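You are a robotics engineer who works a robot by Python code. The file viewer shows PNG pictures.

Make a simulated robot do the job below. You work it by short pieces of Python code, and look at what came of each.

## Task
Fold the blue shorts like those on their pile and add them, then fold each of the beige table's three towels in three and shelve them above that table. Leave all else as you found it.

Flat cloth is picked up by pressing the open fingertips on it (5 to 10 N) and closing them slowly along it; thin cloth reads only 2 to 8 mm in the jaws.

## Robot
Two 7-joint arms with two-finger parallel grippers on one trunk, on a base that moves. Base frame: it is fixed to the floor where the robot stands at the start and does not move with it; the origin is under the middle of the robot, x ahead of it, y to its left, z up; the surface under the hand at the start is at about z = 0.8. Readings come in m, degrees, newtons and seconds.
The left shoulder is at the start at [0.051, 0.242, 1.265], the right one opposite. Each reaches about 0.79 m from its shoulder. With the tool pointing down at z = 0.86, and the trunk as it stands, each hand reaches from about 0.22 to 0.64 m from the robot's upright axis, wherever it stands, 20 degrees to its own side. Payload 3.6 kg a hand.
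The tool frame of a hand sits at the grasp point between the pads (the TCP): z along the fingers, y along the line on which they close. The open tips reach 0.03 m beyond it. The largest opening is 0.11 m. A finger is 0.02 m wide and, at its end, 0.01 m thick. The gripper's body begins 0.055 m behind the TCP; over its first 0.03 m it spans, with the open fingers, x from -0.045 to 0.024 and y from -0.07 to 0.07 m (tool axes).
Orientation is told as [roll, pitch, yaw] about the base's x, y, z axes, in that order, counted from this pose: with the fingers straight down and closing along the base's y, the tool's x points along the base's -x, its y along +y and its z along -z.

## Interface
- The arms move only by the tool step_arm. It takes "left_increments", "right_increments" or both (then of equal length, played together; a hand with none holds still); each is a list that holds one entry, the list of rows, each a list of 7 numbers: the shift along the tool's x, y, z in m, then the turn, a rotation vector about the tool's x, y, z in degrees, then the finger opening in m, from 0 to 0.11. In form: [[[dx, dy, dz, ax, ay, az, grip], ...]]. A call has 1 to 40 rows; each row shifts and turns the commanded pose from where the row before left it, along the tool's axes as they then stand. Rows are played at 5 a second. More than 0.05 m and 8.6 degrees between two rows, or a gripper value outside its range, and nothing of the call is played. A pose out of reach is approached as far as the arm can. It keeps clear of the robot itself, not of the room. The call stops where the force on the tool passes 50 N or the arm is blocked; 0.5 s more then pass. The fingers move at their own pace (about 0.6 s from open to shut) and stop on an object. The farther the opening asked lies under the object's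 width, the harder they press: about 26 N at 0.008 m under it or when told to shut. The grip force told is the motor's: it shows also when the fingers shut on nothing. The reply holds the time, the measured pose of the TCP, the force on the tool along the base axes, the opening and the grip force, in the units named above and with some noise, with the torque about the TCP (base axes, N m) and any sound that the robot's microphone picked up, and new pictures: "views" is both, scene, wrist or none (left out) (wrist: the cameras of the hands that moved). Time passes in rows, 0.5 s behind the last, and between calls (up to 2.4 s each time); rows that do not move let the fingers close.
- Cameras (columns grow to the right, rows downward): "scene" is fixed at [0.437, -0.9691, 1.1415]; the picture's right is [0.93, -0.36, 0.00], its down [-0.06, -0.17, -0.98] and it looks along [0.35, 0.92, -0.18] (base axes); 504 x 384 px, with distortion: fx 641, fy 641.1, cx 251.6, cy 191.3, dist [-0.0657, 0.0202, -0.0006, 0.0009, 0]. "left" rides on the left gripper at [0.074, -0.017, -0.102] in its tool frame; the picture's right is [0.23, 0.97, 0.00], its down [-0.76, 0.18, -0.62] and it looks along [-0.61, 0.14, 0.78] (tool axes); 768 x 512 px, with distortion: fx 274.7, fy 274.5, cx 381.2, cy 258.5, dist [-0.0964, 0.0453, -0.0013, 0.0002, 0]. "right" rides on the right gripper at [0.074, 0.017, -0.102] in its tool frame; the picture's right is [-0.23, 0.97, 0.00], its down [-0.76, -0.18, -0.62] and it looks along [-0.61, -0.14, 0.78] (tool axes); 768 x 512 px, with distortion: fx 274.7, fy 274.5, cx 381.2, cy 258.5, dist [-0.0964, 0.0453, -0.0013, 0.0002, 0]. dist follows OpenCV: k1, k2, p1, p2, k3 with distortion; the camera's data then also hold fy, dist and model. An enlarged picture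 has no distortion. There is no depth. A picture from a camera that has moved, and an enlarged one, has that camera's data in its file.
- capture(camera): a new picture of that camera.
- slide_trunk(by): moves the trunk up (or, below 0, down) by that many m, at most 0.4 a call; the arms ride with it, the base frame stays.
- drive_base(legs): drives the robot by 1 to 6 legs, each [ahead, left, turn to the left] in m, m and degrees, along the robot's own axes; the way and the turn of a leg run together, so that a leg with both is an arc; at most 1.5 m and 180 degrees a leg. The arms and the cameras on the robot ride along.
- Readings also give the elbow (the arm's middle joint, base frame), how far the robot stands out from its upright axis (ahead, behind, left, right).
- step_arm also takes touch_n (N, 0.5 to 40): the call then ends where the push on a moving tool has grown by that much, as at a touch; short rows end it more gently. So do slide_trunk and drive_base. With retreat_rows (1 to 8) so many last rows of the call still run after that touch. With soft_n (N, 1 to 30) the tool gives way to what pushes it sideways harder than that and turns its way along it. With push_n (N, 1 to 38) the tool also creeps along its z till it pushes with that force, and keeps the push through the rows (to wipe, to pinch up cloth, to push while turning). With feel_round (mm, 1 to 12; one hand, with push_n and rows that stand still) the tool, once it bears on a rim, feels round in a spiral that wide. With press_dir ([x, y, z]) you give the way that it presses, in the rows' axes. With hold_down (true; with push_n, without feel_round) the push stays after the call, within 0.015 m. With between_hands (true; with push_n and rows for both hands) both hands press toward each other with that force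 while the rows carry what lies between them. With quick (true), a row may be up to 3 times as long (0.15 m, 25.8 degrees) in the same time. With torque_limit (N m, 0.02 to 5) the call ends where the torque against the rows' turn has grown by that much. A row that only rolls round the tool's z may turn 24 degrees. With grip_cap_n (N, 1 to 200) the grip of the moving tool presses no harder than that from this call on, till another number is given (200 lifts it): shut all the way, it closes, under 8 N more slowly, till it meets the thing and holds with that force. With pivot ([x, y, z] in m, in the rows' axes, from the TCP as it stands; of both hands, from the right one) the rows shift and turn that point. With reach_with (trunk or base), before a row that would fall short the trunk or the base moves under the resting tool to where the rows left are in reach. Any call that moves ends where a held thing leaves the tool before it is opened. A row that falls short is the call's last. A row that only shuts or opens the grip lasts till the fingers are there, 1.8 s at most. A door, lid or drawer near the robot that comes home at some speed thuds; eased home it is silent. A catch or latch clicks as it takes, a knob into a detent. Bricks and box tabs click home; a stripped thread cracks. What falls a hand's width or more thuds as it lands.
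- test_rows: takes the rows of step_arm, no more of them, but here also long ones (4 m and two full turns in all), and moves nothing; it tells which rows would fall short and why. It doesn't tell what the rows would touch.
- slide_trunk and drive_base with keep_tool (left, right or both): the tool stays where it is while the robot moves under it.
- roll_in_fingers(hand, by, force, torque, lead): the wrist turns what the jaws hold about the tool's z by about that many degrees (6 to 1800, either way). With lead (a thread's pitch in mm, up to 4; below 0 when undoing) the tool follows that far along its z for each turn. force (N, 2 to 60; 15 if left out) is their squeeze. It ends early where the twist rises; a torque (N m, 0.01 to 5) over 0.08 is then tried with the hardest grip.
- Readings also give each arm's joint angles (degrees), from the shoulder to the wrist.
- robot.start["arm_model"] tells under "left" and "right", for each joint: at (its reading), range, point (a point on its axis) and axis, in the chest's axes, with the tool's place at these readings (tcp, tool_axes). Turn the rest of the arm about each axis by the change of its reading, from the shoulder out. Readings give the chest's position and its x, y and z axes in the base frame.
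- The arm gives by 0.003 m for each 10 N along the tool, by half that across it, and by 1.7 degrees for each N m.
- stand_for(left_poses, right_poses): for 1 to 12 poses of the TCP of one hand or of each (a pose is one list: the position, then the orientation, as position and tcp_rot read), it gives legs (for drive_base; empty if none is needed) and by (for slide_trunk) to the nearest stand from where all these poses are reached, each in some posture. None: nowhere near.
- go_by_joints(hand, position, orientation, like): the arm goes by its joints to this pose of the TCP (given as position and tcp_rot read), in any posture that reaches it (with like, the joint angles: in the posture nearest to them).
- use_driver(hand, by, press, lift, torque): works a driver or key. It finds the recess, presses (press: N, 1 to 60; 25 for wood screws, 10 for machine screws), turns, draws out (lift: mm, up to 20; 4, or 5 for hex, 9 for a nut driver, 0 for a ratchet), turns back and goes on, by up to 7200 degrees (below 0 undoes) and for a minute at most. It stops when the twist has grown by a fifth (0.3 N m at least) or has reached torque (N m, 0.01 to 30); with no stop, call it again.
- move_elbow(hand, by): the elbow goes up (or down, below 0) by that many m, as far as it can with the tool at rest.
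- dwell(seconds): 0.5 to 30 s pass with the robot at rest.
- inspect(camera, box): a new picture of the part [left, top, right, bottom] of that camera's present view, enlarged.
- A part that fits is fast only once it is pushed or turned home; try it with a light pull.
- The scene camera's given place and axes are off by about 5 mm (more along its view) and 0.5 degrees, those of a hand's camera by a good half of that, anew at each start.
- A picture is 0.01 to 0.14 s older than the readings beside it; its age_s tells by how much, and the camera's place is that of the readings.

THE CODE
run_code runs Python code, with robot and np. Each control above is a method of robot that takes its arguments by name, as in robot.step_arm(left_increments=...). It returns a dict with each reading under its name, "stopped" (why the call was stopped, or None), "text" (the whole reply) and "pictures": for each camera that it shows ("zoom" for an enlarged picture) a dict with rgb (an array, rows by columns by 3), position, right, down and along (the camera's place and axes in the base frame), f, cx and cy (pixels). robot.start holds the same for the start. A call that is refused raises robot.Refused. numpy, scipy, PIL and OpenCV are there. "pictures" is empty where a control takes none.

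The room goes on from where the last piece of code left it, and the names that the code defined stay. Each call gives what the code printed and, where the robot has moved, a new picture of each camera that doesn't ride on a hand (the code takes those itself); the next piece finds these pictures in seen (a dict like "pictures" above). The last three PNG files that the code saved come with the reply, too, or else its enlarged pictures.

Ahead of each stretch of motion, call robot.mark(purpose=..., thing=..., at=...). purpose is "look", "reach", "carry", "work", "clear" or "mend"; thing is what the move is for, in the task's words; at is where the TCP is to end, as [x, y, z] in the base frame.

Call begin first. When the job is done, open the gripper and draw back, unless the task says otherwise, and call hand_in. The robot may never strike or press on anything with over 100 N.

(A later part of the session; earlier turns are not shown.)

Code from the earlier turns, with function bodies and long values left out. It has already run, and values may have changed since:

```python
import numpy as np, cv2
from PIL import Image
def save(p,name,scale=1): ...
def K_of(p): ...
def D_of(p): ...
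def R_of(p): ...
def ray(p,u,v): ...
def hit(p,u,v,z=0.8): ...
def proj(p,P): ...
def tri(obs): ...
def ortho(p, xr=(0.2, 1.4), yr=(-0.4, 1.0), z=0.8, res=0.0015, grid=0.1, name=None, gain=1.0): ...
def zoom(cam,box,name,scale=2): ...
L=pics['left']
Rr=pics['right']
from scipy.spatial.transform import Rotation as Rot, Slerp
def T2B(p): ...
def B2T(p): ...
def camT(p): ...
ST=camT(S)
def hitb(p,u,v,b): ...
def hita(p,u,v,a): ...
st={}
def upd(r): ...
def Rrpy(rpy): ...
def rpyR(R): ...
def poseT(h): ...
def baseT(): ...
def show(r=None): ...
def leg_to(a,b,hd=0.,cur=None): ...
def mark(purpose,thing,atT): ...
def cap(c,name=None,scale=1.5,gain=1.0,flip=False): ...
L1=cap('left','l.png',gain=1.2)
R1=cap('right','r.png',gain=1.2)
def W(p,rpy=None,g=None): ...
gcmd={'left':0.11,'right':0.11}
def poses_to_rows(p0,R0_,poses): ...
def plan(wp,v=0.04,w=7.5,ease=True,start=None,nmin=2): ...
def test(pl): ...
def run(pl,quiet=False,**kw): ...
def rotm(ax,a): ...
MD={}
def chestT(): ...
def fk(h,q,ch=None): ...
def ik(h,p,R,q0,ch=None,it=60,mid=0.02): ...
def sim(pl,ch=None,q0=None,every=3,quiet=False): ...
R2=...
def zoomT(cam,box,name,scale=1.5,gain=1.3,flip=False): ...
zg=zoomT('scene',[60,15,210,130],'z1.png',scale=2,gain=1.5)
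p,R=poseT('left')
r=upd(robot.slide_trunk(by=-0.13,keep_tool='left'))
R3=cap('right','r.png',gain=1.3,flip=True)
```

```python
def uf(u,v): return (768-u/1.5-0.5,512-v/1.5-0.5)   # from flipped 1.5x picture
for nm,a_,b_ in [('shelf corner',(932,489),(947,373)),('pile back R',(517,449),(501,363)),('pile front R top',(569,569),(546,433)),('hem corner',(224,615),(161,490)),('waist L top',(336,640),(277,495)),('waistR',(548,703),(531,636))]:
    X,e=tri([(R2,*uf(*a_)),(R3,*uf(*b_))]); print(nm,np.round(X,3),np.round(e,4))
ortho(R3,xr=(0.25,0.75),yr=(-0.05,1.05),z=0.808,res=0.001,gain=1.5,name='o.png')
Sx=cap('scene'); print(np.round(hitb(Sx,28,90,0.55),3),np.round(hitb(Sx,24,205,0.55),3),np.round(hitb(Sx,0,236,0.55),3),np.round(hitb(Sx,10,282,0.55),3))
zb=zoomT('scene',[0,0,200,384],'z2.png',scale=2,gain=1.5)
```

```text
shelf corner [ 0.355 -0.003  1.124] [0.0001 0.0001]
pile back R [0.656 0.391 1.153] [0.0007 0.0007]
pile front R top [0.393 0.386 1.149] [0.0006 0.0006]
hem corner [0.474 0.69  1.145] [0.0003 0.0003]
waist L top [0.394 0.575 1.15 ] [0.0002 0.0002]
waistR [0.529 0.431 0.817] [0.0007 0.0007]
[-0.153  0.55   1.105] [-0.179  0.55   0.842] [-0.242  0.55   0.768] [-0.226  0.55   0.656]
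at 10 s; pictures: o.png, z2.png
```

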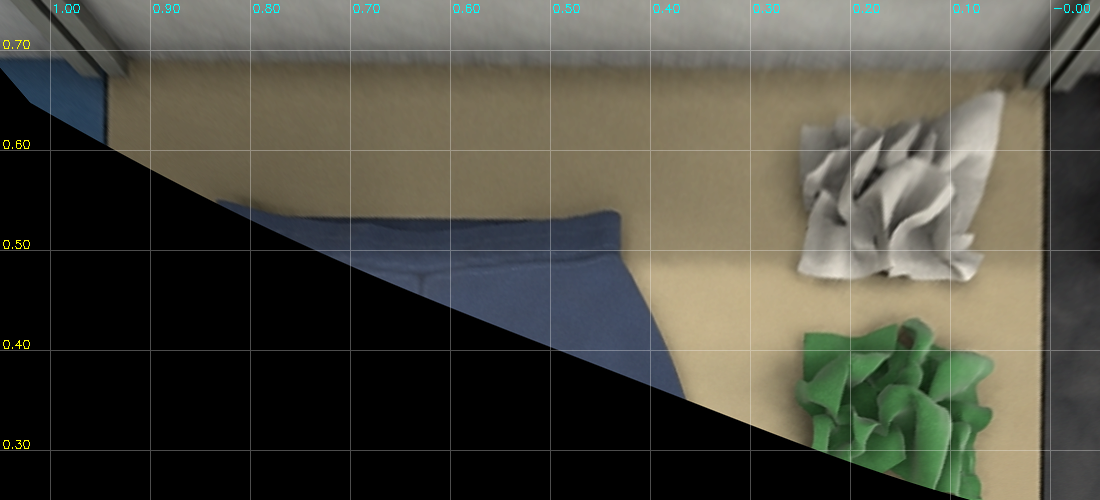

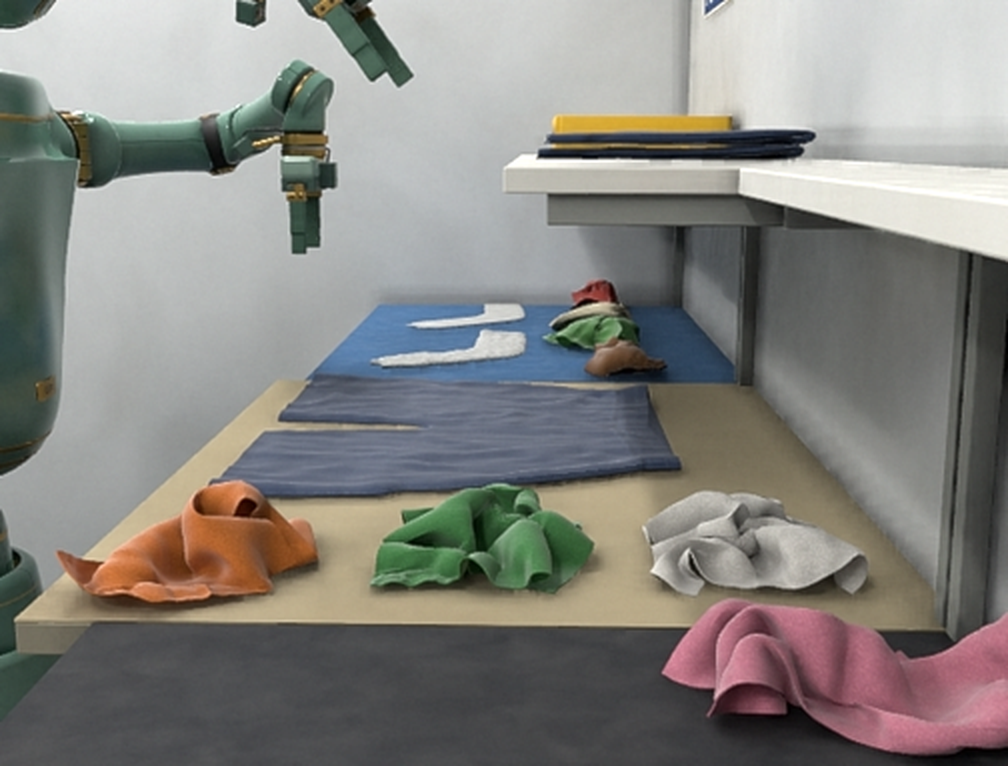

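```python
def chest_at(a,b,hd,dz=None):
    # dz: trunk offset from the start height (None: as now)
    if dz is None:
        cp,cR=chestT(); bb=baseT(); Rz=Rot.from_euler('z',bb[2],degrees=True).as_matrix()
        lp=Rz.T@(cp-[bb[0],bb[1],0]); lR=Rz.T@cR
    else:
        pit=4.9-dz*48.5; lp=np.array([0.03-dz*0.30,0,1.2665+dz]); lR=Rot.from_euler('y',pit,degrees=True).as_matrix()
    Rz=Rot.from_euler('z',hd,degrees=True).as_matrix()
    return Rz@lp+[a,b,0],Rz@lR
def tool(tip,pitch=0,yaw=0,roll=0,g=None):
    """pose whose fingertip centre is at tip; pitch<0 fingers forward; roll about the table's depth axis applied last"""
    R=Rot.from_euler('x',roll,degrees=True).as_matrix()@Rrpy([0,pitch,yaw])
    return (np.asarray(tip,float)-0.03*R[:,2],R,g)
def spheres(h,q,ch):
    P,Q,pts,axs=fk(h,q,ch); S=[]
    for t in np.linspace(0.25,1,5): S.append(np.r_[pts[1]+(pts[3]-pts[1])*t,0.05])
    for t in np.linspace(0.2,1,5): S.append(np.r_[pts[3]+(pts[5]-pts[3])*t,0.046])
    cy=-0.017 if h=='left' else 0.017
    for l,rr in [((0,0,-0.135),0.036),((-0.008,0,-0.085),0.038),((0,0.045,-0.075),0.028),((0,-0.045,-0.075),0.028),((0.087,cy,-0.112),0.021),((0,0,-0.02),0.02)]:
        S.append(np.r_[P+Q@np.array(l),rr])
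    return np.array(S)
def boxd(S,lo,hi):
    d=np.maximum(np.maximum(lo-S[:,:3],S[:,:3]-hi),0); return (np.linalg.norm(d,axis=1)-S[:,3]).min()
def clear(qs,ch):
    Ss={h:spheres(h,q,ch) for h,q in qs.items()}; out={}
    if len(Ss)==2:
        A,B=Ss['left'],Ss['right']; out['arms']=(np.linalg.norm(A[:,None,:3]-B[None,:,:3],axis=2)-A[:,None,3]-B[None,:,3]).min()
    A=np.vstack(list(Ss.values()))
    out['shelf']=min(boxd(A,np.array([0.353,-0.005,1.106]),np.array([0.7,2,1.127])),boxd(A,np.array([0.383,-0.005,1.085]),np.array([0.7,0.05,1.11])),boxd(A,np.array([0.383,0.91,1.085]),np.array([0.7,1.01,1.11])))
    out['table']=boxd(np.vstack([s[:-1] for s in Ss.values()]),np.array([0,-1,0.77]),np.array([0.7,2,0.8]))
    return out
def simseq(seq,q0=None,verbose=False):
    """seq: list of (ch,{hand:(p,R,g)})"""
    q={h:np.array(st[h+'_joint angles']) for h in('left','right')} if q0 is None else dict(q0)
    worst=dict(err=0,ang=0,arms=9,shelf=9,table=9,elbow=180,lim=180)
    for ch,ps in seq:
        for h,(p,R,g) in ps.items():
            q[h],e,ea,pts=ik(h,p,R,q[h],ch,it=40); worst['err']=max(worst['err'],e); worst['ang']=max(worst['ang'],ea); worst['elbow']=min(worst['elbow'],q[h][3])
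            worst['lim']=min(worst['lim'],np.min(np.minimum(q[h]-MD[h]['rng'][:,0],MD[h]['rng'][:,1]-q[h])))
            if verbose: print(h,np.round(p,3),np.round(q[h]).astype(int),'e %.3f'%e,'elb',np.round(pts[3],2))
        c=clear(q,ch)
        if verbose: print('    ',{k:round(float(v),3) for k,v in c.items()})
        for k in c: worst[k]=min(worst[k],c[k])
    return {k:round(float(v),3) for k,v in worst.items()},q
def foldseq(far,a0,b0,hd,s=0.26):
    near='right' if far=='left' else 'left'
    c0=chest_at(a0,b0,hd);c1=chest_at(a0,b0+s,hd)
    return [(c0,{far:tool([0.45,0.45,0.9],-45),near:tool([0.09,0.335,0.9],0)}),
      (c0,{far:tool([0.505,0.45,0.81],-45),near:tool([0.09,0.335,0.805],0)}),
      (c0,{far:tool([0.505,0.50,0.90],-55),near:tool([0.09,0.47,0.97],0)}),
      (c1,{far:tool([0.505,0.50+s,0.90],-55),near:tool([0.09,0.47+s,0.97],0)}),
      (c1,{far:tool([0.505,0.80,0.825],-45,0,-15),near:tool([0.09,0.905,0.82],0,0,-20)})]
print(tool([0,0,0],0,0,-20)[1][:,2])
for far,hds,b0s in (('left',(-25,-35,-45,-55),(0.6,0.68,0.76)),('right',(25,35,45,55),(0.25,0.33,0.41))):
    for hd in hds:
        for b0 in b0s:
            print(far,hd,b0,simseq(foldseq(far,-0.27,b0,hd))[0])
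```

```text
[ 0.         -0.34202014 -0.93969262]
left -25 0.6 {'err': 0.058, 'ang': 7.148, 'arms': 0.075, 'shelf': 0.031, 'table': 0.028, 'elbow': 46.429, 'lim': 2.0}
left -25 0.68 {'err': 0.021, 'ang': 1.501, 'arms': 0.036, 'shelf': 0.031, 'table': 0.032, 'elbow': 22.329, 'lim': 2.0}
left -25 0.76 {'err': 0.068, 'ang': 4.86, 'arms': -0.043, 'shelf': 0.021, 'table': 0.041, 'elbow': 4.0, 'lim': 2.0}
left -35 0.6 {'err': 0.095, 'ang': 12.069, 'arms': 0.102, 'shelf': 0.031, 'table': 0.028, 'elbow': 67.034, 'lim': 2.0}
left -35 0.68 {'err': 0.043, 'ang': 5.49, 'arms': 0.084, 'shelf': 0.031, 'table': 0.028, 'elbow': 41.892, 'lim': 2.0}
left -35 0.76 {'err': 0.031, 'ang': 8.094, 'arms': 0.058, 'shelf': 0.031, 'table': 0.034, 'elbow': 20.31, 'lim': 2.0}
left -45 0.6 {'err': 0.129, 'ang': 16.826, 'arms': 0.116, 'shelf': 0.031, 'table': 0.028, 'elbow': 81.16, 'lim': 2.0}
left -45 0.68 {'err': 0.081, 'ang': 10.374, 'arms': 0.107, 'shelf': 0.031, 'table': 0.028, 'elbow': 63.844, 'lim': 2.0}
left -45 0.76 {'err': 0.033, 'ang': 11.512, 'arms': 0.096, 'shelf': 0.031, 'table': 0.028, 'elbow': 30.986, 'lim': 2.0}
left -55 0.6 {'err': 0.164, 'ang': 20.925, 'arms': 0.132, 'shelf': 0.022, 'table': 0.028, 'elbow': 71.811, 'lim': 2.0}
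left -55 0.68 {'err': 0.115, 'ang': 15.078, 'arms': 0.121, 'shelf': 0.024, 'table': 0.028, 'elbow': 73.999, 'lim': 2.0}
left -55 0.76 {'err': 0.072, 'ang': 15.741, 'arms': 0.118, 'shelf': 0.031, 'table': 0.028, 'elbow': 57.508, 'lim': 2.0}
right 25 0.25 {'err': 0.091, 'ang': 1.157, 'arms': -0.01, 'shelf': 0.031, 'table': 0.028, 'elbow': 4.0, 'lim': 2.0}
right 25 0.33 {'err': 0.035, 'ang': 0.473, 'arms': 0.059, 'shelf': 0.031, 'table': 0.028, 'elbow': 4.0, 'lim': 2.0}
right 25 0.41 {'err': 0.036, 'ang': 4.716, 'arms': 0.076, 'shelf': 0.026, 'table': 0.028, 'elbow': 39.558, 'lim': 2.0}
right 35 0.25 {'err': 0.043, 'ang': 2.638, 'arms': 0.08, 'shelf': 0.029, 'table': 0.028, 'elbow': 23.865, 'lim': 10.758}
right 35 0.33 {'err': 0.02, 'ang': 2.768, 'arms': 0.082, 'shelf': 0.02, 'table': 0.028, 'elbow': 31.936, 'lim': 2.0}
right 35 0.41 {'err': 0.077, 'ang': 9.845, 'arms': 0.102, 'shelf': 0.016, 'table': 0.028, 'elbow': 62.808, 'lim': 2.0}
right 45 0.25 {'err': 0.012, 'ang': 1.658, 'arms': 0.094, 'shelf': 0.017, 'table': 0.028, 'elbow': 11.122, 'lim': 2.0}
right 45 0.33 {'err': 0.065, 'ang': 8.148, 'arms': 0.109, 'shelf': 0.008, 'table': 0.028, 'elbow': 58.561, 'lim': 2.0}
right 45 0.41 {'err': 0.128, 'ang': 15.11, 'arms': 0.102, 'shelf': 0.003, 'table': 0.028, 'elbow': 77.821, 'lim': 2.0}
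right 55 0.25 {'err': 0.07, 'ang': 8.342, 'arms': 0.125, 'shelf': 0.005, 'table': 0.028, 'elbow': 42.361, 'lim': 2.0}
right 55 0.33 {'err': 0.122, 'ang': 12.232, 'arms': 0.121, 'shelf': -0.003, 'table': 0.028, 'elbow': 59.617, 'lim': 2.0}
right 55 0.41 {'err': 0.168, 'ang': 18.27, 'arms': 0.088, 'shelf': 0.0, 'table': 0.022, 'elbow': 68.38, 'lim': 2.0}
at 10 s; pictures: none, as the robot has not moved
```

```python
print(simseq(foldseq('left',-0.27,0.70,-32),verbose=True)[0])
print(simseq(foldseq('right',-0.27,0.28,37),verbose=True)[0])
def flipw(h,q):
    # other wrist branch for the same pose
    P,Q,_,_=fk(h,q); best=[]
    rng=np.random.default_rng(0)
    for k in range(30):
        q0=np.array(q,float); q0[4]=rng.uniform(-150,150); q0[5]=-q[5]; q0[6]=rng.uniform(-160,160)
        qq,e,ea,_=ik(h,P,Q,q0,mid=0.0)
        if e<0.002 and ea<0.5 and qq[5]*q[5]<0: best.append(qq)
    best.sort(key=lambda x:np.abs(x[:4]-np.array(q)[:4]).sum()); return best[0] if best else None
for h in('left','right'): print(h,st[h+'_joint angles'],np.round(flipw(h,st[h+'_joint angles'])))
```

```text
left [0.429 0.45  0.921] [ 87  11 -78  59  59 -98 112] e 0.000 elb [0.21 0.73 1.06]
right [0.09  0.335 0.93 ] [ 118   28 -114  100 -103   85 -169] e 0.000 elb [-0.15  0.2   1.2 ]
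     {'arms': 0.147, 'shelf': 0.031, 'table': 0.118}
left [0.484 0.45  0.831] [ 84  -7 -83  11  50 -60  88] e 0.004 elb [0.15 0.65 1.05]
right [0.09  0.335 0.835] [ 107   25 -118   97 -108   75 -164] e 0.000 elb [-0.13  0.2   1.15]
     {'arms': 0.174, 'shelf': 0.086, 'table': 0.029}
left [0.48  0.5   0.917] [ 90  -9 -85   4  47 -61  87] e 0.049 elb [0.14 0.63 1.08]
right [0.09 0.47 1.  ] [ 124   13 -104  104  -98   92 -154] e 0.000 elb [-0.1   0.26  1.25]
     {'arms': 0.053, 'shelf': 0.035, 'table': 0.083}
left [0.48  0.76  0.917] [ 90  -9 -85   4  47 -61  87] e 0.049 elb [0.14 0.89 1.08]
right [0.09 0.73 1.  ] [ 124   13 -104  104  -98   92 -154] e 0.000 elb [-0.1   0.52  1.25]
     {'arms': 0.053, 'shelf': 0.035, 'table': 0.083}
left [0.484 0.805 0.845] [ 84  -1 -76   4  56 -44  74] e 0.067 elb [0.17 0.93 1.05]
right [0.09  0.915 0.848] [  83  -21  -96   84 -162  134 -156] e 0.019 elb [-0.02  0.69  1.04]
     {'arms': -0.035, 'shelf': 0.067, 'table': 0.034}
{'err': 0.067, 'ang': 4.873, 'arms': -0.035, 'shelf': 0.031, 'table': 0.029, 'elbow': 4.0, 'lim': 2.0}
right [0.429 0.45  0.921] [ 113   32 -124   87 -150   82  -96] e 0.000 elb [0.25 0.19 1.18]
left [0.09  0.335 0.93 ] [  91  -20  -85   87  121 -120  109] e 0.000 elb [-0.04  0.59  1.09]
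     {'arms': 0.078, 'shelf': 0.026, 'table': 0.118}
right [0.484 0.45  0.831] [  99   27 -123   65 -148   66  -96] e 0.000 elb [0.25 0.22 1.11]
left [0.09  0.335 0.835] [  78  -19  -92   83  105 -114  102] e 0.000 elb [-0.06  0.58  1.02]
     {'arms': 0.081, 'shelf': 0.04, 'table': 0.028}
right [0.48  0.5   0.917] [ 108   20 -127   66 -152   75  -94] e 0.000 elb [0.23 0.26 1.15]
left [0.09 0.47 1.  ] [ 102    1  -80   97  135 -124  102] e 0.000 elb [-0.08  0.7   1.14]
     {'arms': 0.119, 'shelf': 0.025, 'table': 0.089}
right [0.48  0.76  0.917] [ 108   19 -128   66 -151   74  -93] e 0.000 elb [0.23 0.52 1.15]
left [0.09 0.73 1.  ] [ 103    1  -82   97  134 -121  100] e 0.000 elb [-0.08  0.96  1.15]
     {'arms': 0.118, 'shelf': 0.024, 'table': 0.089}
right [0.484 0.805 0.845] [  88   -7 -125    8 -127   70 -134] e 0.016 elb [0.14 0.63 1.05]
left [0.09  0.915 0.848] [  72   24  -65   83  118 -113   53] e 0.000 elb [-0.19  1.03  1.  ]
     {'arms': 0.166, 'shelf': 0.081, 'table': 0.038}
{'err': 0.016, 'ang': 0.446, 'arms': 0.078, 'shelf': 0.024, 'table': 0.028, 'elbow': 7.724, 'lim': 3.479}
left [101.4, 62.9, -74.1, 119.0, 144.7, -130.3, 104.4] [ 102.   63.  -75.  119. -129.  130. -170.]
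right [146.6, 39.3, -109.6, 89.2, -113.8, 95.5, -154.8] [ 146.   39. -109.   89.  124.  -96.   83.]
at 10 s; pictures: none, as the robot has not moved
```

```python
LT=camT(L);RT0=camT(Rr)
print('right foot front',tri([(LT,443/1.5,92/1.5),(RT0,617/1.5,100/1.5)]))
print('left foot front',tri([(LT,716/1.5,301/1.5),(L1,573/1.5,107/1.5)]))
print([np.round(hit(LT,u/1.5,v/1.5,0.03),3) for u,v in[(443,92),(716,301),(420,115),(385,125)]])
# floor seen at the picture edges (robot at start: table coords)
for p in(LT,RT0):
    print([np.round(T2B(hit(p,u,0,0.2))[:2],2) for u in (0,100,200,300,400,500,600,767)])
for hd in (28,33,38):
  for b0 in (0.30,0.34,0.38):
    for a0 in (-0.27,-0.29):
        print(hd,b0,a0,simseq(foldseq('right',a0,b0,hd,0.30))[0])
```

```text
right foot front (array([ 0.04604933,  0.02522954, -0.01188062]), [np.float64(0.007005862082228342), np.float64(0.007005862082228328)])
left foot front (array([0.05103531, 0.9294509 , 0.01188129]), [np.float64(0.0022424745827270953), np.float64(0.0022424745827270575)])
[array([0.045, 0.036, 0.03 ]), array([0.05 , 0.918, 0.03 ]), array([0.115, 0.012, 0.03 ]), array([ 0.18 , -0.048,  0.03 ])]
[array([ 0.53, -0.63]), array([ 0.45, -0.43]), array([ 0.38, -0.2 ]), array([0.32, 0.05]), array([0.26, 0.3 ]), array([0.2 , 0.54]), array([0.15, 0.79]), array([0.11, 1.16])]
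[array([ 0.13, -0.95]), array([ 0.15, -0.74]), array([ 0.19, -0.51]), array([ 0.25, -0.27]), array([ 0.3 , -0.03]), array([0.36, 0.21]), array([0.42, 0.44]), array([0.55, 0.78])]
28 0.3 -0.27 {'err': 0.014, 'ang': 0.289, 'arms': 0.065, 'shelf': 0.031, 'table': 0.028, 'elbow': 7.281, 'lim': 5.281}
28 0.3 -0.29 {'err': 0.03, 'ang': 0.373, 'arms': 0.044, 'shelf': 0.031, 'table': 0.028, 'elbow': 18.324, 'lim': 9.037}
28 0.34 -0.27 {'err': 0.0, 'ang': 0.002, 'arms': 0.061, 'shelf': 0.028, 'table': 0.028, 'elbow': 34.754, 'lim': 3.28}
28 0.34 -0.29 {'err': 0.002, 'ang': 0.153, 'arms': 0.05, 'shelf': 0.031, 'table': 0.028, 'elbow': 11.128, 'lim': 2.034}
28 0.38 -0.27 {'err': 0.027, 'ang': 3.394, 'arms': 0.074, 'shelf': 0.025, 'table': 0.028, 'elbow': 51.547, 'lim': 2.0}
28 0.38 -0.29 {'err': 0.033, 'ang': 4.358, 'arms': 0.078, 'shelf': 0.029, 'table': 0.028, 'elbow': 41.996, 'lim': 2.0}
33 0.3 -0.27 {'err': 0.0, 'ang': 0.0, 'arms': 0.073, 'shelf': 0.027, 'table': 0.028, 'elbow': 29.965, 'lim': 4.653}
33 0.3 -0.29 {'err': 0.005, 'ang': 0.371, 'arms': 0.062, 'shelf': 0.031, 'table': 0.028, 'elbow': 8.148, 'lim': 3.012}
33 0.34 -0.27 {'err': 0.019, 'ang': 2.623, 'arms': 0.078, 'shelf': 0.022, 'table': 0.028, 'elbow': 49.729, 'lim': 2.0}
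33 0.34 -0.29 {'err': 0.028, 'ang': 2.89, 'arms': 0.084, 'shelf': 0.028, 'table': 0.028, 'elbow': 40.034, 'lim': 2.0}
33 0.38 -0.27 {'err': 0.056, 'ang': 6.85, 'arms': 0.094, 'shelf': 0.019, 'table': 0.028, 'elbow': 61.768, 'lim': 2.0}
33 0.38 -0.29 {'err': 0.067, 'ang': 6.287, 'arms': 0.097, 'shelf': 0.026, 'table': 0.028, 'elbow': 54.4, 'lim': 2.0}
38 0.3 -0.27 {'err': 0.013, 'ang': 1.727, 'arms': 0.082, 'shelf': 0.02, 'table': 0.028, 'elbow': 46.867, 'lim': 2.0}
38 0.3 -0.29 {'err': 0.023, 'ang': 3.005, 'arms': 0.09, 'shelf': 0.027, 'table': 0.028, 'elbow': 36.599, 'lim': 2.0}
38 0.34 -0.27 {'err': 0.046, 'ang': 4.867, 'arms': 0.094, 'shelf': 0.015, 'table': 0.028, 'elbow': 60.223, 'lim': 2.0}
38 0.34 -0.29 {'err': 0.052, 'ang': 6.975, 'arms': 0.105, 'shelf': 0.024, 'table': 0.028, 'elbow': 52.888, 'lim': 2.0}
38 0.38 -0.27 {'err': 0.077, 'ang': 9.311, 'arms': 0.107, 'shelf': 0.013, 'table': 0.028, 'elbow': 70.092, 'lim': 2.0}
38 0.38 -0.29 {'err': 0.085, 'ang': 10.276, 'arms': 0.112, 'shelf': 0.022, 'table': 0.028, 'elbow': 63.777, 'lim': 2.0}
at 10 s; pictures: none, as the robot has not moved
```

```python
def rel(w,stand,cur=None):
    """table pose w as it is to be at 'stand' -> where it is with the base as it stands now"""
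    cur=baseT() if cur is None else cur
    Q=Rot.from_euler('z',cur[2]-stand[2],degrees=True).as_matrix()
    return (Q@(w[0]-[stand[0],stand[1],0])+[cur[0],cur[1],0],Q@w[1],w[2])
stand1=(-0.28,0.33,28)
wl=[W([0.05,0.72,1.0],[0,0,-10],0.08),rel(tool([0.09,0.335,0.92],0,g=0.05),stand1)]
wr=[W([0.22,0.39,1.06],[0,-40,-15],0.08),rel(tool([0.43,0.45,0.91],-45,g=0.05),stand1)]
print(wl[1][0],wr[1][0])
pl=plan({'left':wl,'right':wr}); test(pl)
print(simseq([(chestT(),{h:pl[h][i] for h in pl}) for i in range(len(pl['left']))])[0])
pl2=plan({'left':wl+[rel(tool([0.09,0.335,0.805],0),stand1),rel(tool([0.09,0.47,0.97],0),stand1),rel(tool([0.09,0.605,0.82],0,0,-20),stand1)],
          'right':wr+[rel(tool([0.505,0.45,0.81],-45),stand1),rel(tool([0.505,0.48,0.90],-55),stand1),rel(tool([0.505,0.50,0.825],-45,0,-15),stand1)]}); test(pl2)
```

```text
[-0.04694847  0.46854468  0.95      ] [0.28922728 0.42569745 0.9312132 ]
15 rows: every row is in reach
{'err': 0.0, 'ang': 0.002, 'arms': 0.061, 'shelf': 0.118, 'table': 0.128, 'elbow': 86.328, 'lim': 4.562}
31 rows: every row is in reach
at 10 s; pictures: scene
```

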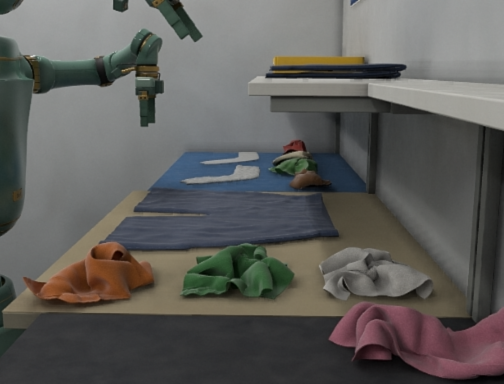

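```python
mark('reach','blue shorts',tool([0.43,0.45,0.91],-45)[0])
r=run(pl)
qs={h:np.array(st[h+'_joint angles']) for h in('left','right')}
b0=baseT()
cl=[clear(qs,chest_at(*(b0+(np.array(stand1)-b0)*t))) for t in np.linspace(0,1,6)]
print([{k:round(float(v),3) for k,v in c.items()} for c in cl])
if not r['stopped'] and min(c['shelf'] for c in cl)>0.02:
    r=upd(robot.drive_base(legs=[leg_to(*stand1)])); show(r)
    L4=cap('left','l.png',gain=1.3,flip=True);R4=cap('right','r.png',gain=1.3,flip=True)
```

```text
left [-0.0459  0.4683  0.9495] [  0.    0.2 -27.1] gap 0.0509 F [0.2 0.2 0. ] gf 0.0 elb [-0.01  0.75  1.11] q [  96  -19  -84   86  125 -120  118]
right [0.2892 0.4254 0.9303] [ -0.  -44.8 -26.9] gap 0.0517 F [-0.4  0.   0.3] gf 0.1 elb [0.   0.28 1.17] q [ 112   27 -119   89 -151   82 -100]
base [-0.379  0.633  0.9  ] out [0.71, 0.3, 0.31, 0.44] chest [-0.309  0.635  1.136] pitch 11.4 trunk [-0.25, 0.513] t 14.4
  > left joints allow a turn about the tool's z of: [310.0, -80.0]
  > right joints allow a turn about the tool's z of: [280.0, -90.0]
[{'arms': 0.064, 'shelf': 0.119, 'table': 0.128}, {'arms': 0.064, 'shelf': 0.097, 'table': 0.128}, {'arms': 0.064, 'shelf': 0.082, 'table': 0.128}, {'arms': 0.064, 'shelf': 0.067, 'table': 0.128}, {'arms': 0.064, 'shelf': 0.052, 'table': 0.128}, {'arms': 0.064, 'shelf': 0.043, 'table': 0.128}]
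left [0.0945 0.3413 0.9493] [-0.   0.2  1.1] gap 0.0509 F [-0.   0.3 -0.1] gf 0.0 elb [-0.01  0.61  1.11] q [  96  -19  -84   86  125 -120  118]
right [0.4103 0.4618 0.9307] [  0.  -44.8   1.3] gap 0.0517 F [-0.1  0.1  0.1] gf 0.1 elb [0.23 0.19 1.17] q [ 112   27 -119   89 -151   82 -101]
base [-0.284  0.327 28.8  ] out [0.71, 0.3, 0.31, 0.44] chest [-0.216  0.364  1.136] pitch 11.4 trunk [-0.25, 0.513] t 17.1
at 17 s; pictures: scene, l.png, r.png
```

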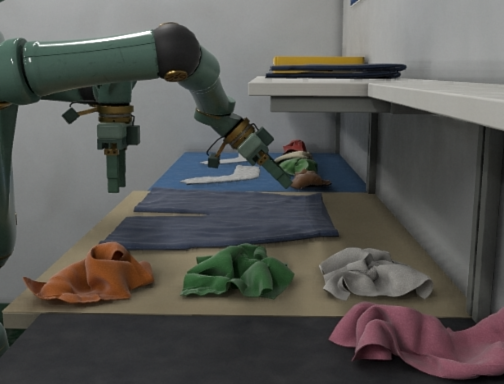

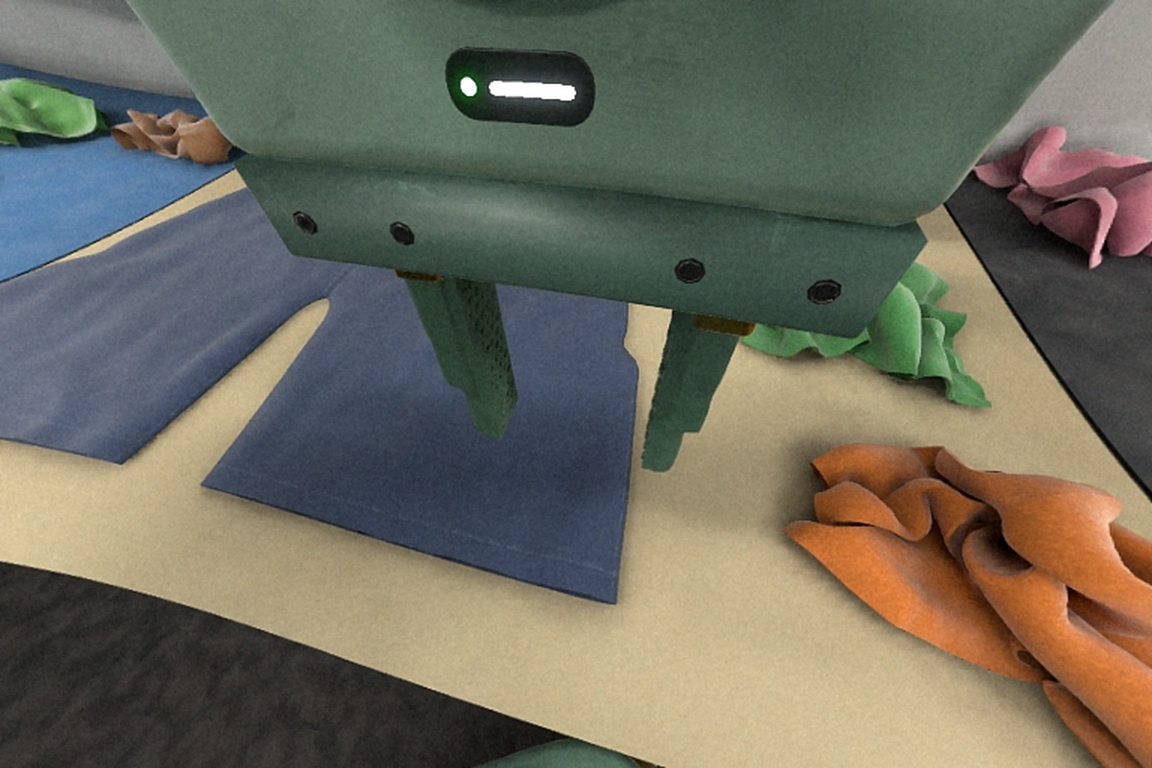

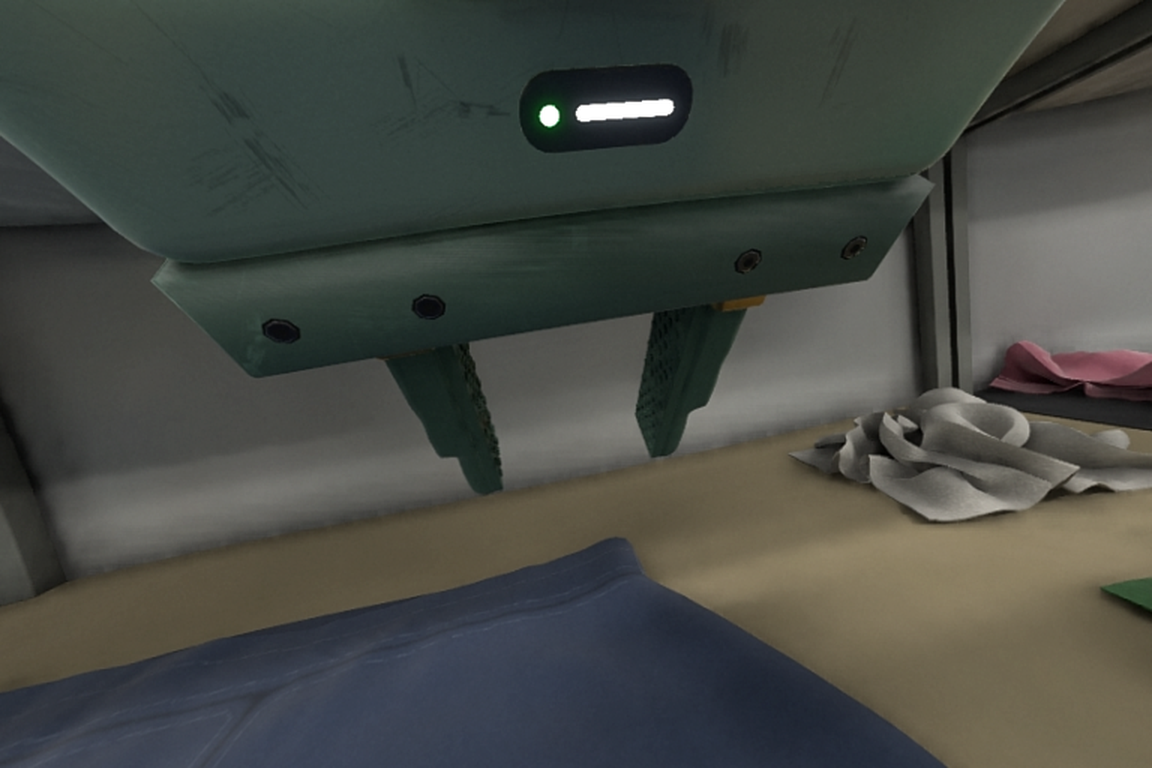

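```python
print('hem corner',np.round(hit(L4,*uf(616,603),0.805),3),tri([(L4,*uf(616,603)),(R1,279/1.5,241/1.5)]))
print('edge',[np.round(hit(L4,*uf(u,v),0.805),3) for u,v in[(625,530),(632,450)]])
print('inner R',np.round(hit(L4,*uf(202,484),0.805),3),tri([(L4,*uf(202,484)),(L1,62/1.5,76/1.5)]),'inner L',tri([(L4,*uf(123,463)),(L1,197/1.5,121/1.5)]),'crotch',np.round(hit(L4,*uf(327,298),0.805),3))
print('left hem corner',np.round(hit(L1,597/1.5,222/1.5,0.805),3))
print('waist corner',tri([(R4,*uf(627,540)),(R3,*uf(531,636))]), np.round(hit(R4,*uf(642,573),0.808),3),'seam',np.round(hit(R4,*uf(246,705),0.808),3))
print('table back', [np.round(hit(R4,*uf(u,v),0.8),3) for u,v in[(100,577),(700,450)]])
```

```text
hem corner [0.066 0.313 0.805] (array([0.0606022 , 0.31346775, 0.80515371]), [np.float64(0.005550677699896006), np.float64(0.005550677699896038)])
edge [array([0.107, 0.316, 0.805]), array([0.161, 0.321, 0.805])]
inner R [0.065 0.592 0.805] (array([0.06666834, 0.5985881 , 0.79960634]), [np.float64(0.0009174490617950349), np.float64(0.0009174490617949859)]) inner L (array([0.0670895 , 0.6650128 , 0.79937314]), [np.float64(0.0013315695185956399), np.float64(0.0013315695185957136)]) crotch [0.249 0.626 0.805]
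left hem corner [0.068 0.952 0.805]
waist corner (array([0.53788979, 0.43128067, 0.80741999]), [np.float64(0.00029556343505070297), np.float64(0.0002955634350505143)]) [0.498 0.432 0.808] seam [0.47  0.629 0.808]
table back [array([0.688, 0.893, 0.8  ]), array([0.695, 0.309, 0.8  ])]
at 17 s; pictures: none, as the robot has not moved
```

```python
mark('reach','blue shorts',[0.095,0.333,0.832])
pl=plan({'left':[tool([0.095,0.333,0.86],0),tool([0.095,0.333,0.812],0)],'right':[tool([0.50,0.45,0.865],-45),tool([0.517,0.45,0.826],-45)]},v=0.03)
r=run(pl)
def press(h,n=7,rows=5,dirT=(0,0,-1),**kw):
    p,R=poseT(h)
    r=upd(robot.step_arm(**{h+'_increments':[[[0,0,0,0,0,0,gcmd[h]]]*rows]},push_n=n,press_dir=[float(x) for x in R.T@np.array(dirT,float)],**kw)); return r
r=press('left'); show(r)
L5=cap('left','l.png',gain=1.3,flip=True);R5=cap('right','r.png',gain=1.6,flip=True)
```

```text
left [0.0943 0.3334 0.8417] [ 0.1 -0.1  0.2] gap 0.0509 F [-0.1  0.5  0.1] gf 0.1 elb [-0.02  0.6   1.03] q [  80  -19  -92   82  106 -113  109]
right [0.4963 0.4503 0.847 ] [ -0.3 -45.2   0.5] gap 0.0517 F [ 0.2 -0.1  0.1] gf 0.0 elb [0.22 0.23 1.1 ] q [  98   22 -116   59 -147   64 -105]
base [-0.284  0.327 28.8  ] out [0.78, 0.3, 0.31, 0.41] chest [-0.216  0.364  1.136] pitch 11.4 trunk [-0.25, 0.513] t 18.9
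  > left joints allow a turn about the tool's z of: [290.0, -70.0]
  > right joints allow a turn about the tool's z of: [290.0, -80.0]
left [0.0945 0.3328 0.8339] [ 0.3 -0.2  0.2] gap 0.0511 F [-1.3  0.9 10.5] gf 0.5 elb [-0.02  0.6   1.03] q [  79  -20  -92   81  105 -112  109]
right [0.4956 0.4502 0.8475] [ -0.3 -45.2   0.5] gap 0.0517 F [ 0.2 -0.1 -0.2] gf 0.0 elb [0.22 0.23 1.1 ] q [  98   22 -116   60 -147   64 -105]
base [-0.284  0.327 28.8  ] out [0.78, 0.3, 0.31, 0.41] chest [-0.217  0.364  1.136] pitch 11.3 trunk [-0.25, 0.513] t 20.3
  > left joints allow a turn about the tool's z of: [280.0, -70.0]
at 20 s; pictures: scene, l.png, r.png
```

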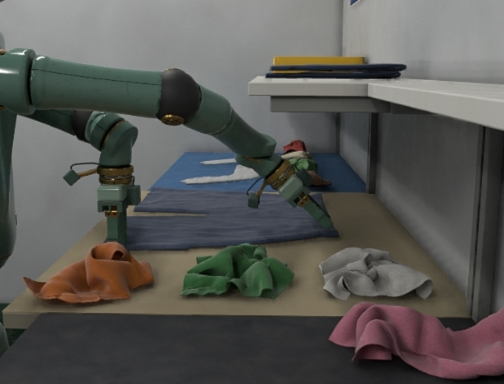

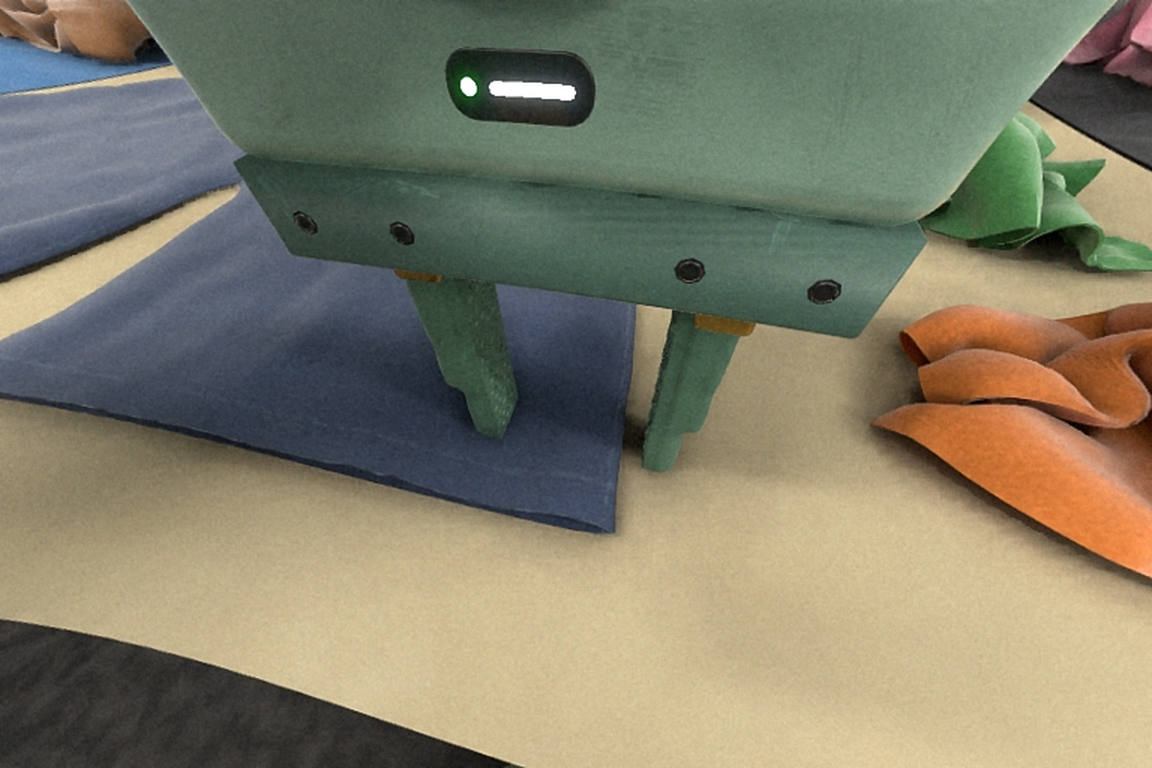

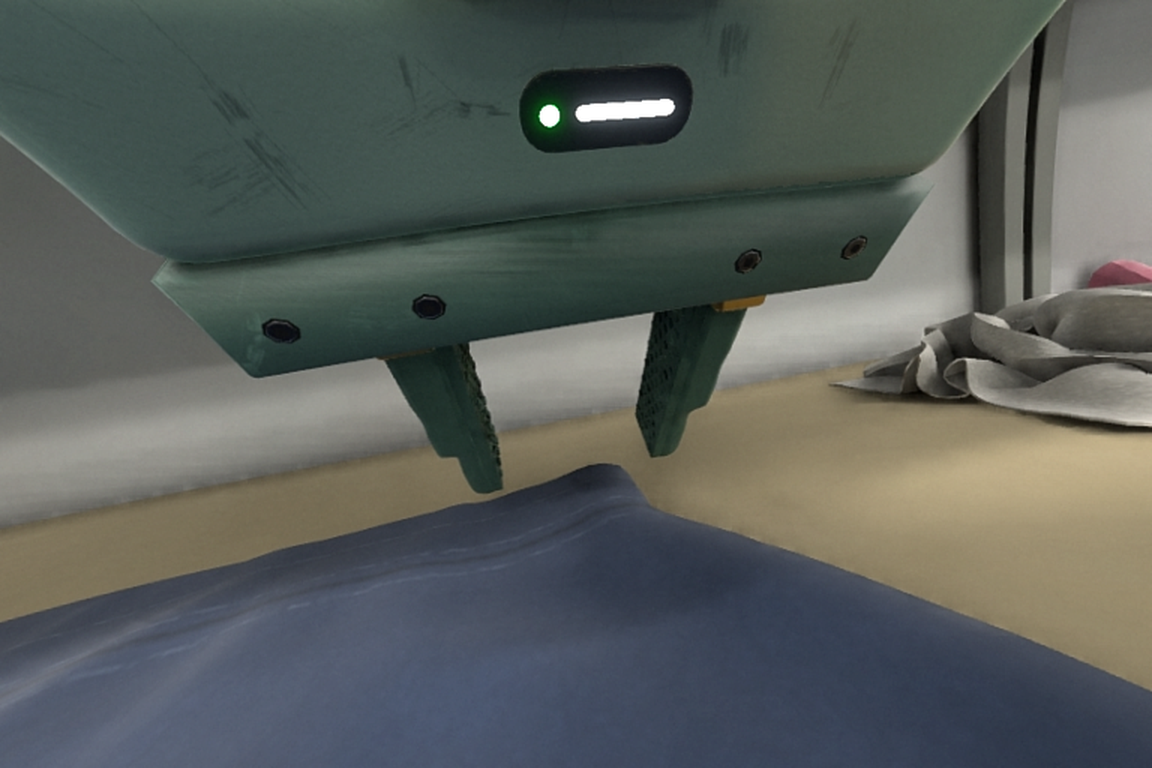

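```python
def pinch(h,shiftT=(0,0,0),n=6,rows=6,pre=0,dirT=(0,0,-1)):
    p,R=poseT(h); d=R.T@np.array(shiftT,float)/rows; g0=gcmd[h]
    rr=[[0,0,0,0,0,0,g0]]*pre+[[float(d[0]),float(d[1]),float(d[2]),0,0,0,float(g0*(1-(i+1)/rows))] for i in range(rows)]+[[0,0,0,0,0,0,0.0]]
    r=upd(robot.step_arm(**{h+'_increments':[rr]},push_n=n,press_dir=[float(x) for x in R.T@np.array(dirT,float)])); gcmd[h]=0.0; return r
mark('work','blue shorts',[0.095,0.345,0.833])
r=pinch('left',(0,0.012,0)); show(r)
L5=cap('left','l.png',gain=1.4,flip=True)
mark('reach','blue shorts',[0.496,0.45,0.833])
r=press('right',n=6,rows=6); show(r)
R5=cap('right','r.png',gain=1.6,flip=True)
```

```text
left [0.0947 0.3433 0.8343] [-0.3 -0.2 -0.2] gap 0.0032 F [ 0.7 -3.6  5.3] gf 9.5 elb [-0.02  0.61  1.02] q [  80  -17  -92   83  105 -112  108]
right [0.4957 0.45   0.8475] [ -0.3 -45.2   0.5] gap 0.0517 F [ 0.  -0.1 -0.1] gf 0.2 elb [0.22 0.22 1.1 ] q [  98   22 -116   60 -147   64 -105]
base [-0.284  0.327 28.8  ] out [0.78, 0.3, 0.31, 0.41] chest [-0.216  0.364  1.136] pitch 11.4 trunk [-0.25, 0.513] t 21.9
  > left joints allow a turn about the tool's z of: [280.0, -70.0]
left [0.0947 0.3433 0.8343] [-0.3 -0.2 -0.2] gap 0.0032 F [ 1.2 -3.5  5.4] gf 9.7 elb [-0.02  0.61  1.02] q [  80  -17  -92   83  105 -112  108]
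right [0.4957 0.4498 0.8339] [ -0.3 -45.2   0.5] gap 0.0517 F [-0.1 -0.   0.2] gf 0.0 elb [0.22 0.23 1.09] q [  96   21 -116   58 -148   63 -104]
base [-0.284  0.327 28.8  ] out [0.78, 0.3, 0.31, 0.41] chest [-0.217  0.364  1.136] pitch 11.3 trunk [-0.25, 0.513] t 23.6
  > right joints allow a turn about the tool's z of: [290.0, -80.0]
at 24 s; pictures: scene, l.png, r.png
```

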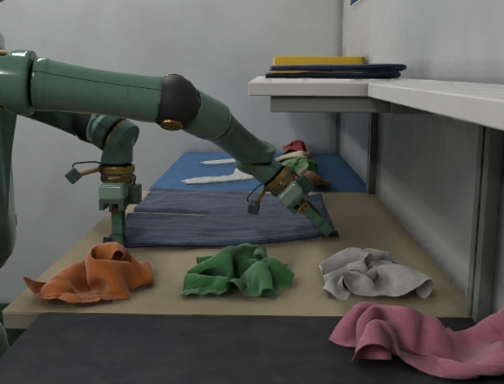

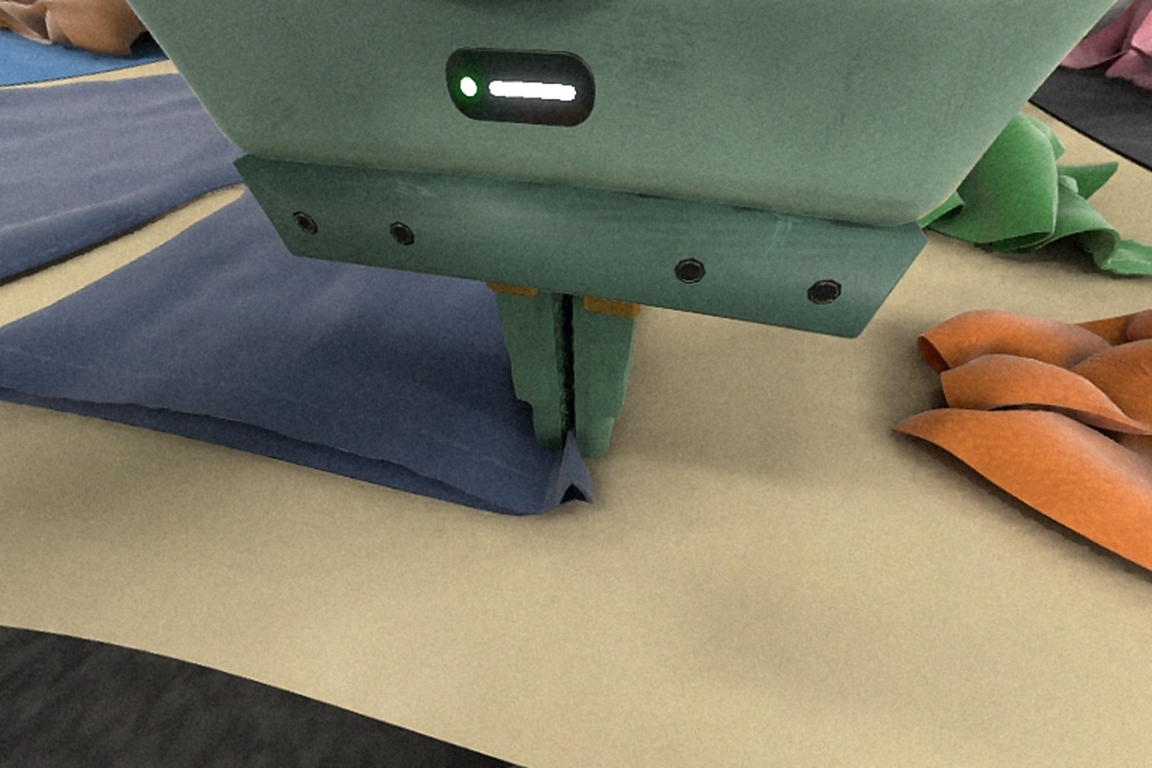

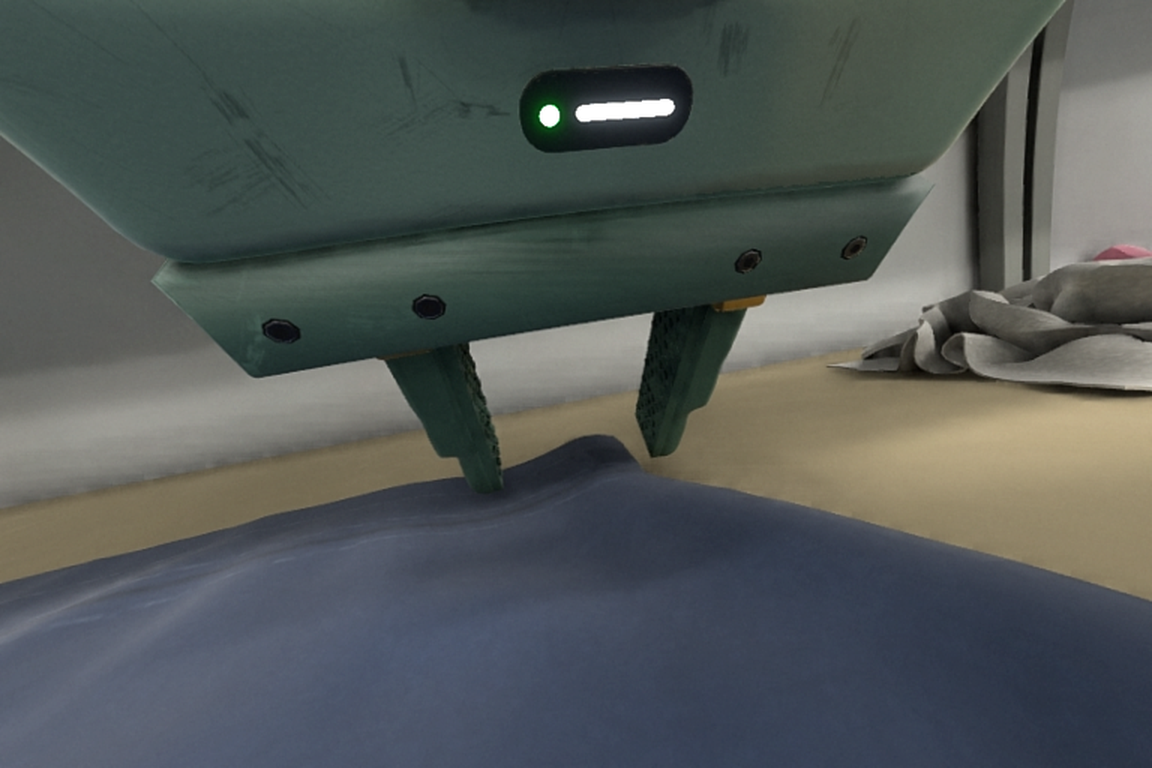

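```python
def Fz(h): return st[h+'_force'][2]
def press_until(h,n=6,tries=4,rows=3,f0=0.0):
    for i in range(tries):
        r=press(h,n=n,rows=rows)
        if Fz(h)-f0>0.55*n: break
    return r
mark('work','blue shorts',[0.496,0.46,0.83])
r=press_until('right'); show(r)
if Fz('right')>3:
    r=pinch('right',(0,0.012,0)); show(r)
R5=cap('right','r.png',gain=1.8,flip=True)
```

```text
left [0.0945 0.3435 0.8343] [-0.3 -0.2 -0.2] gap 0.0032 F [ 2.1 -2.9  4.4] gf 9.7 elb [-0.02  0.61  1.02] q [  80  -17  -92   83  105 -112  108]
right [0.4957 0.4501 0.83  ] [  0.  -45.4   0.2] gap 0.0515 F [-0.6 -1.5  5.8] gf 0.0 elb [0.22 0.23 1.09] q [  95   21 -116   57 -148   62 -104]
base [-0.284  0.327 28.8  ] out [0.78, 0.3, 0.31, 0.4] chest [-0.217  0.364  1.136] pitch 11.3 trunk [-0.25, 0.513] t 24.6
  > right joints allow a turn about the tool's z of: [280.0, -80.0]
left [0.0945 0.3437 0.8343] [-0.2 -0.3 -0.2] gap 0.0032 F [ 2.  -2.5  5.1] gf 9.7 elb [-0.02  0.61  1.02] q [  80  -17  -92   83  105 -112  108]
right [0.4951 0.4608 0.83  ] [  0.2 -45.1  -0.3] gap 0.0043 F [-3.5 -3.6  6.1] gf 26.1 elb [0.22 0.24 1.09] q [  95   19 -116   54 -147   62 -105]
base [-0.284  0.327 28.8  ] out [0.77, 0.3, 0.31, 0.39] chest [-0.218  0.364  1.136] pitch 11.3 trunk [-0.25, 0.513] t 26.2
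  > right joints allow a turn about the tool's z of: [290.0, -80.0]
at 26 s; pictures: scene, r.png
```

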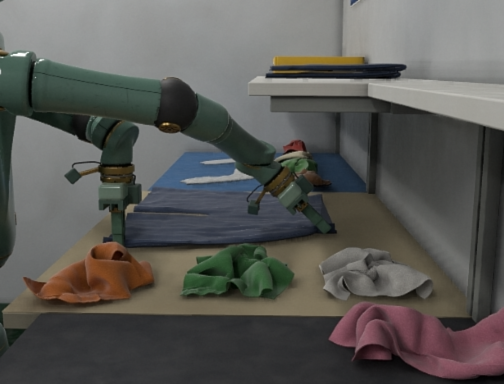

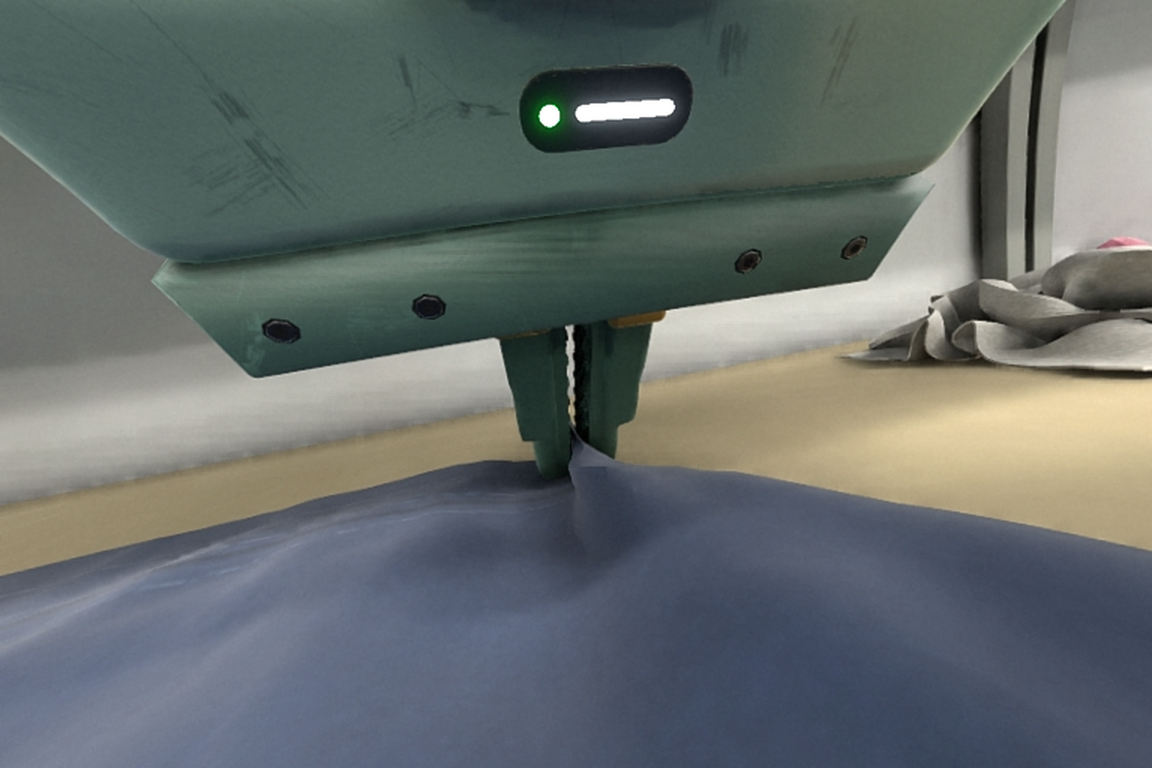

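```python
s=0.25; b0=baseT(); stand2=(b0[0]+0.005,b0[1]+s,b0[2])
wl=[tool([0.095,0.37,0.87],0),tool([0.095,0.47,0.975],0,0,-5)]
wr=[tool([0.515,0.475,0.845],-48),tool([0.513,0.508,0.885],-53,0,-3)]
el=[tool([0.095,0.84,0.91],0,0,-15),tool([0.095,0.902,0.82],0,0,-25)]
er=[tool([0.513,0.772,0.86],-48,0,-10),tool([0.513,0.782,0.825],-45,0,-15)]
t=test(plan({'left':wl+[rel(w,stand2) for w in el],'right':wr+[rel(w,stand2) for w in er]}))
pl=plan({'left':wl,'right':wr},v=0.03)
print(simseq([(chestT(),{h:pl[h][i] for h in pl}) for i in range(len(pl['left']))]+[(chest_at(*stand2),{'left':a_,'right':b_}) for a_,b_ in zip(el,er)])[0])
if 'every row' in t:
    mark('work','blue shorts',[0.095,0.9,0.85])
    r=run(pl)
    L6=cap('left','l.png',gain=1.4,flip=True);R6=cap('right','r.png',gain=1.8,flip=True)
```

```text
14 rows: right hand would fall short: row 12, 13, 14 (row 12: the arm is stretched; short by 0.006 m and 1.0 degrees; the last pose is in reach with the trunk moved by -0.15 m; with reach_with the robot looks for a place from which the rows are in reach)
{'err': 0.018, 'ang': 0.3, 'arms': 0.054, 'shelf': 0.032, 'table': 0.032, 'elbow': 5.31, 'lim': 3.31}
at 26 s; pictures: scene
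```

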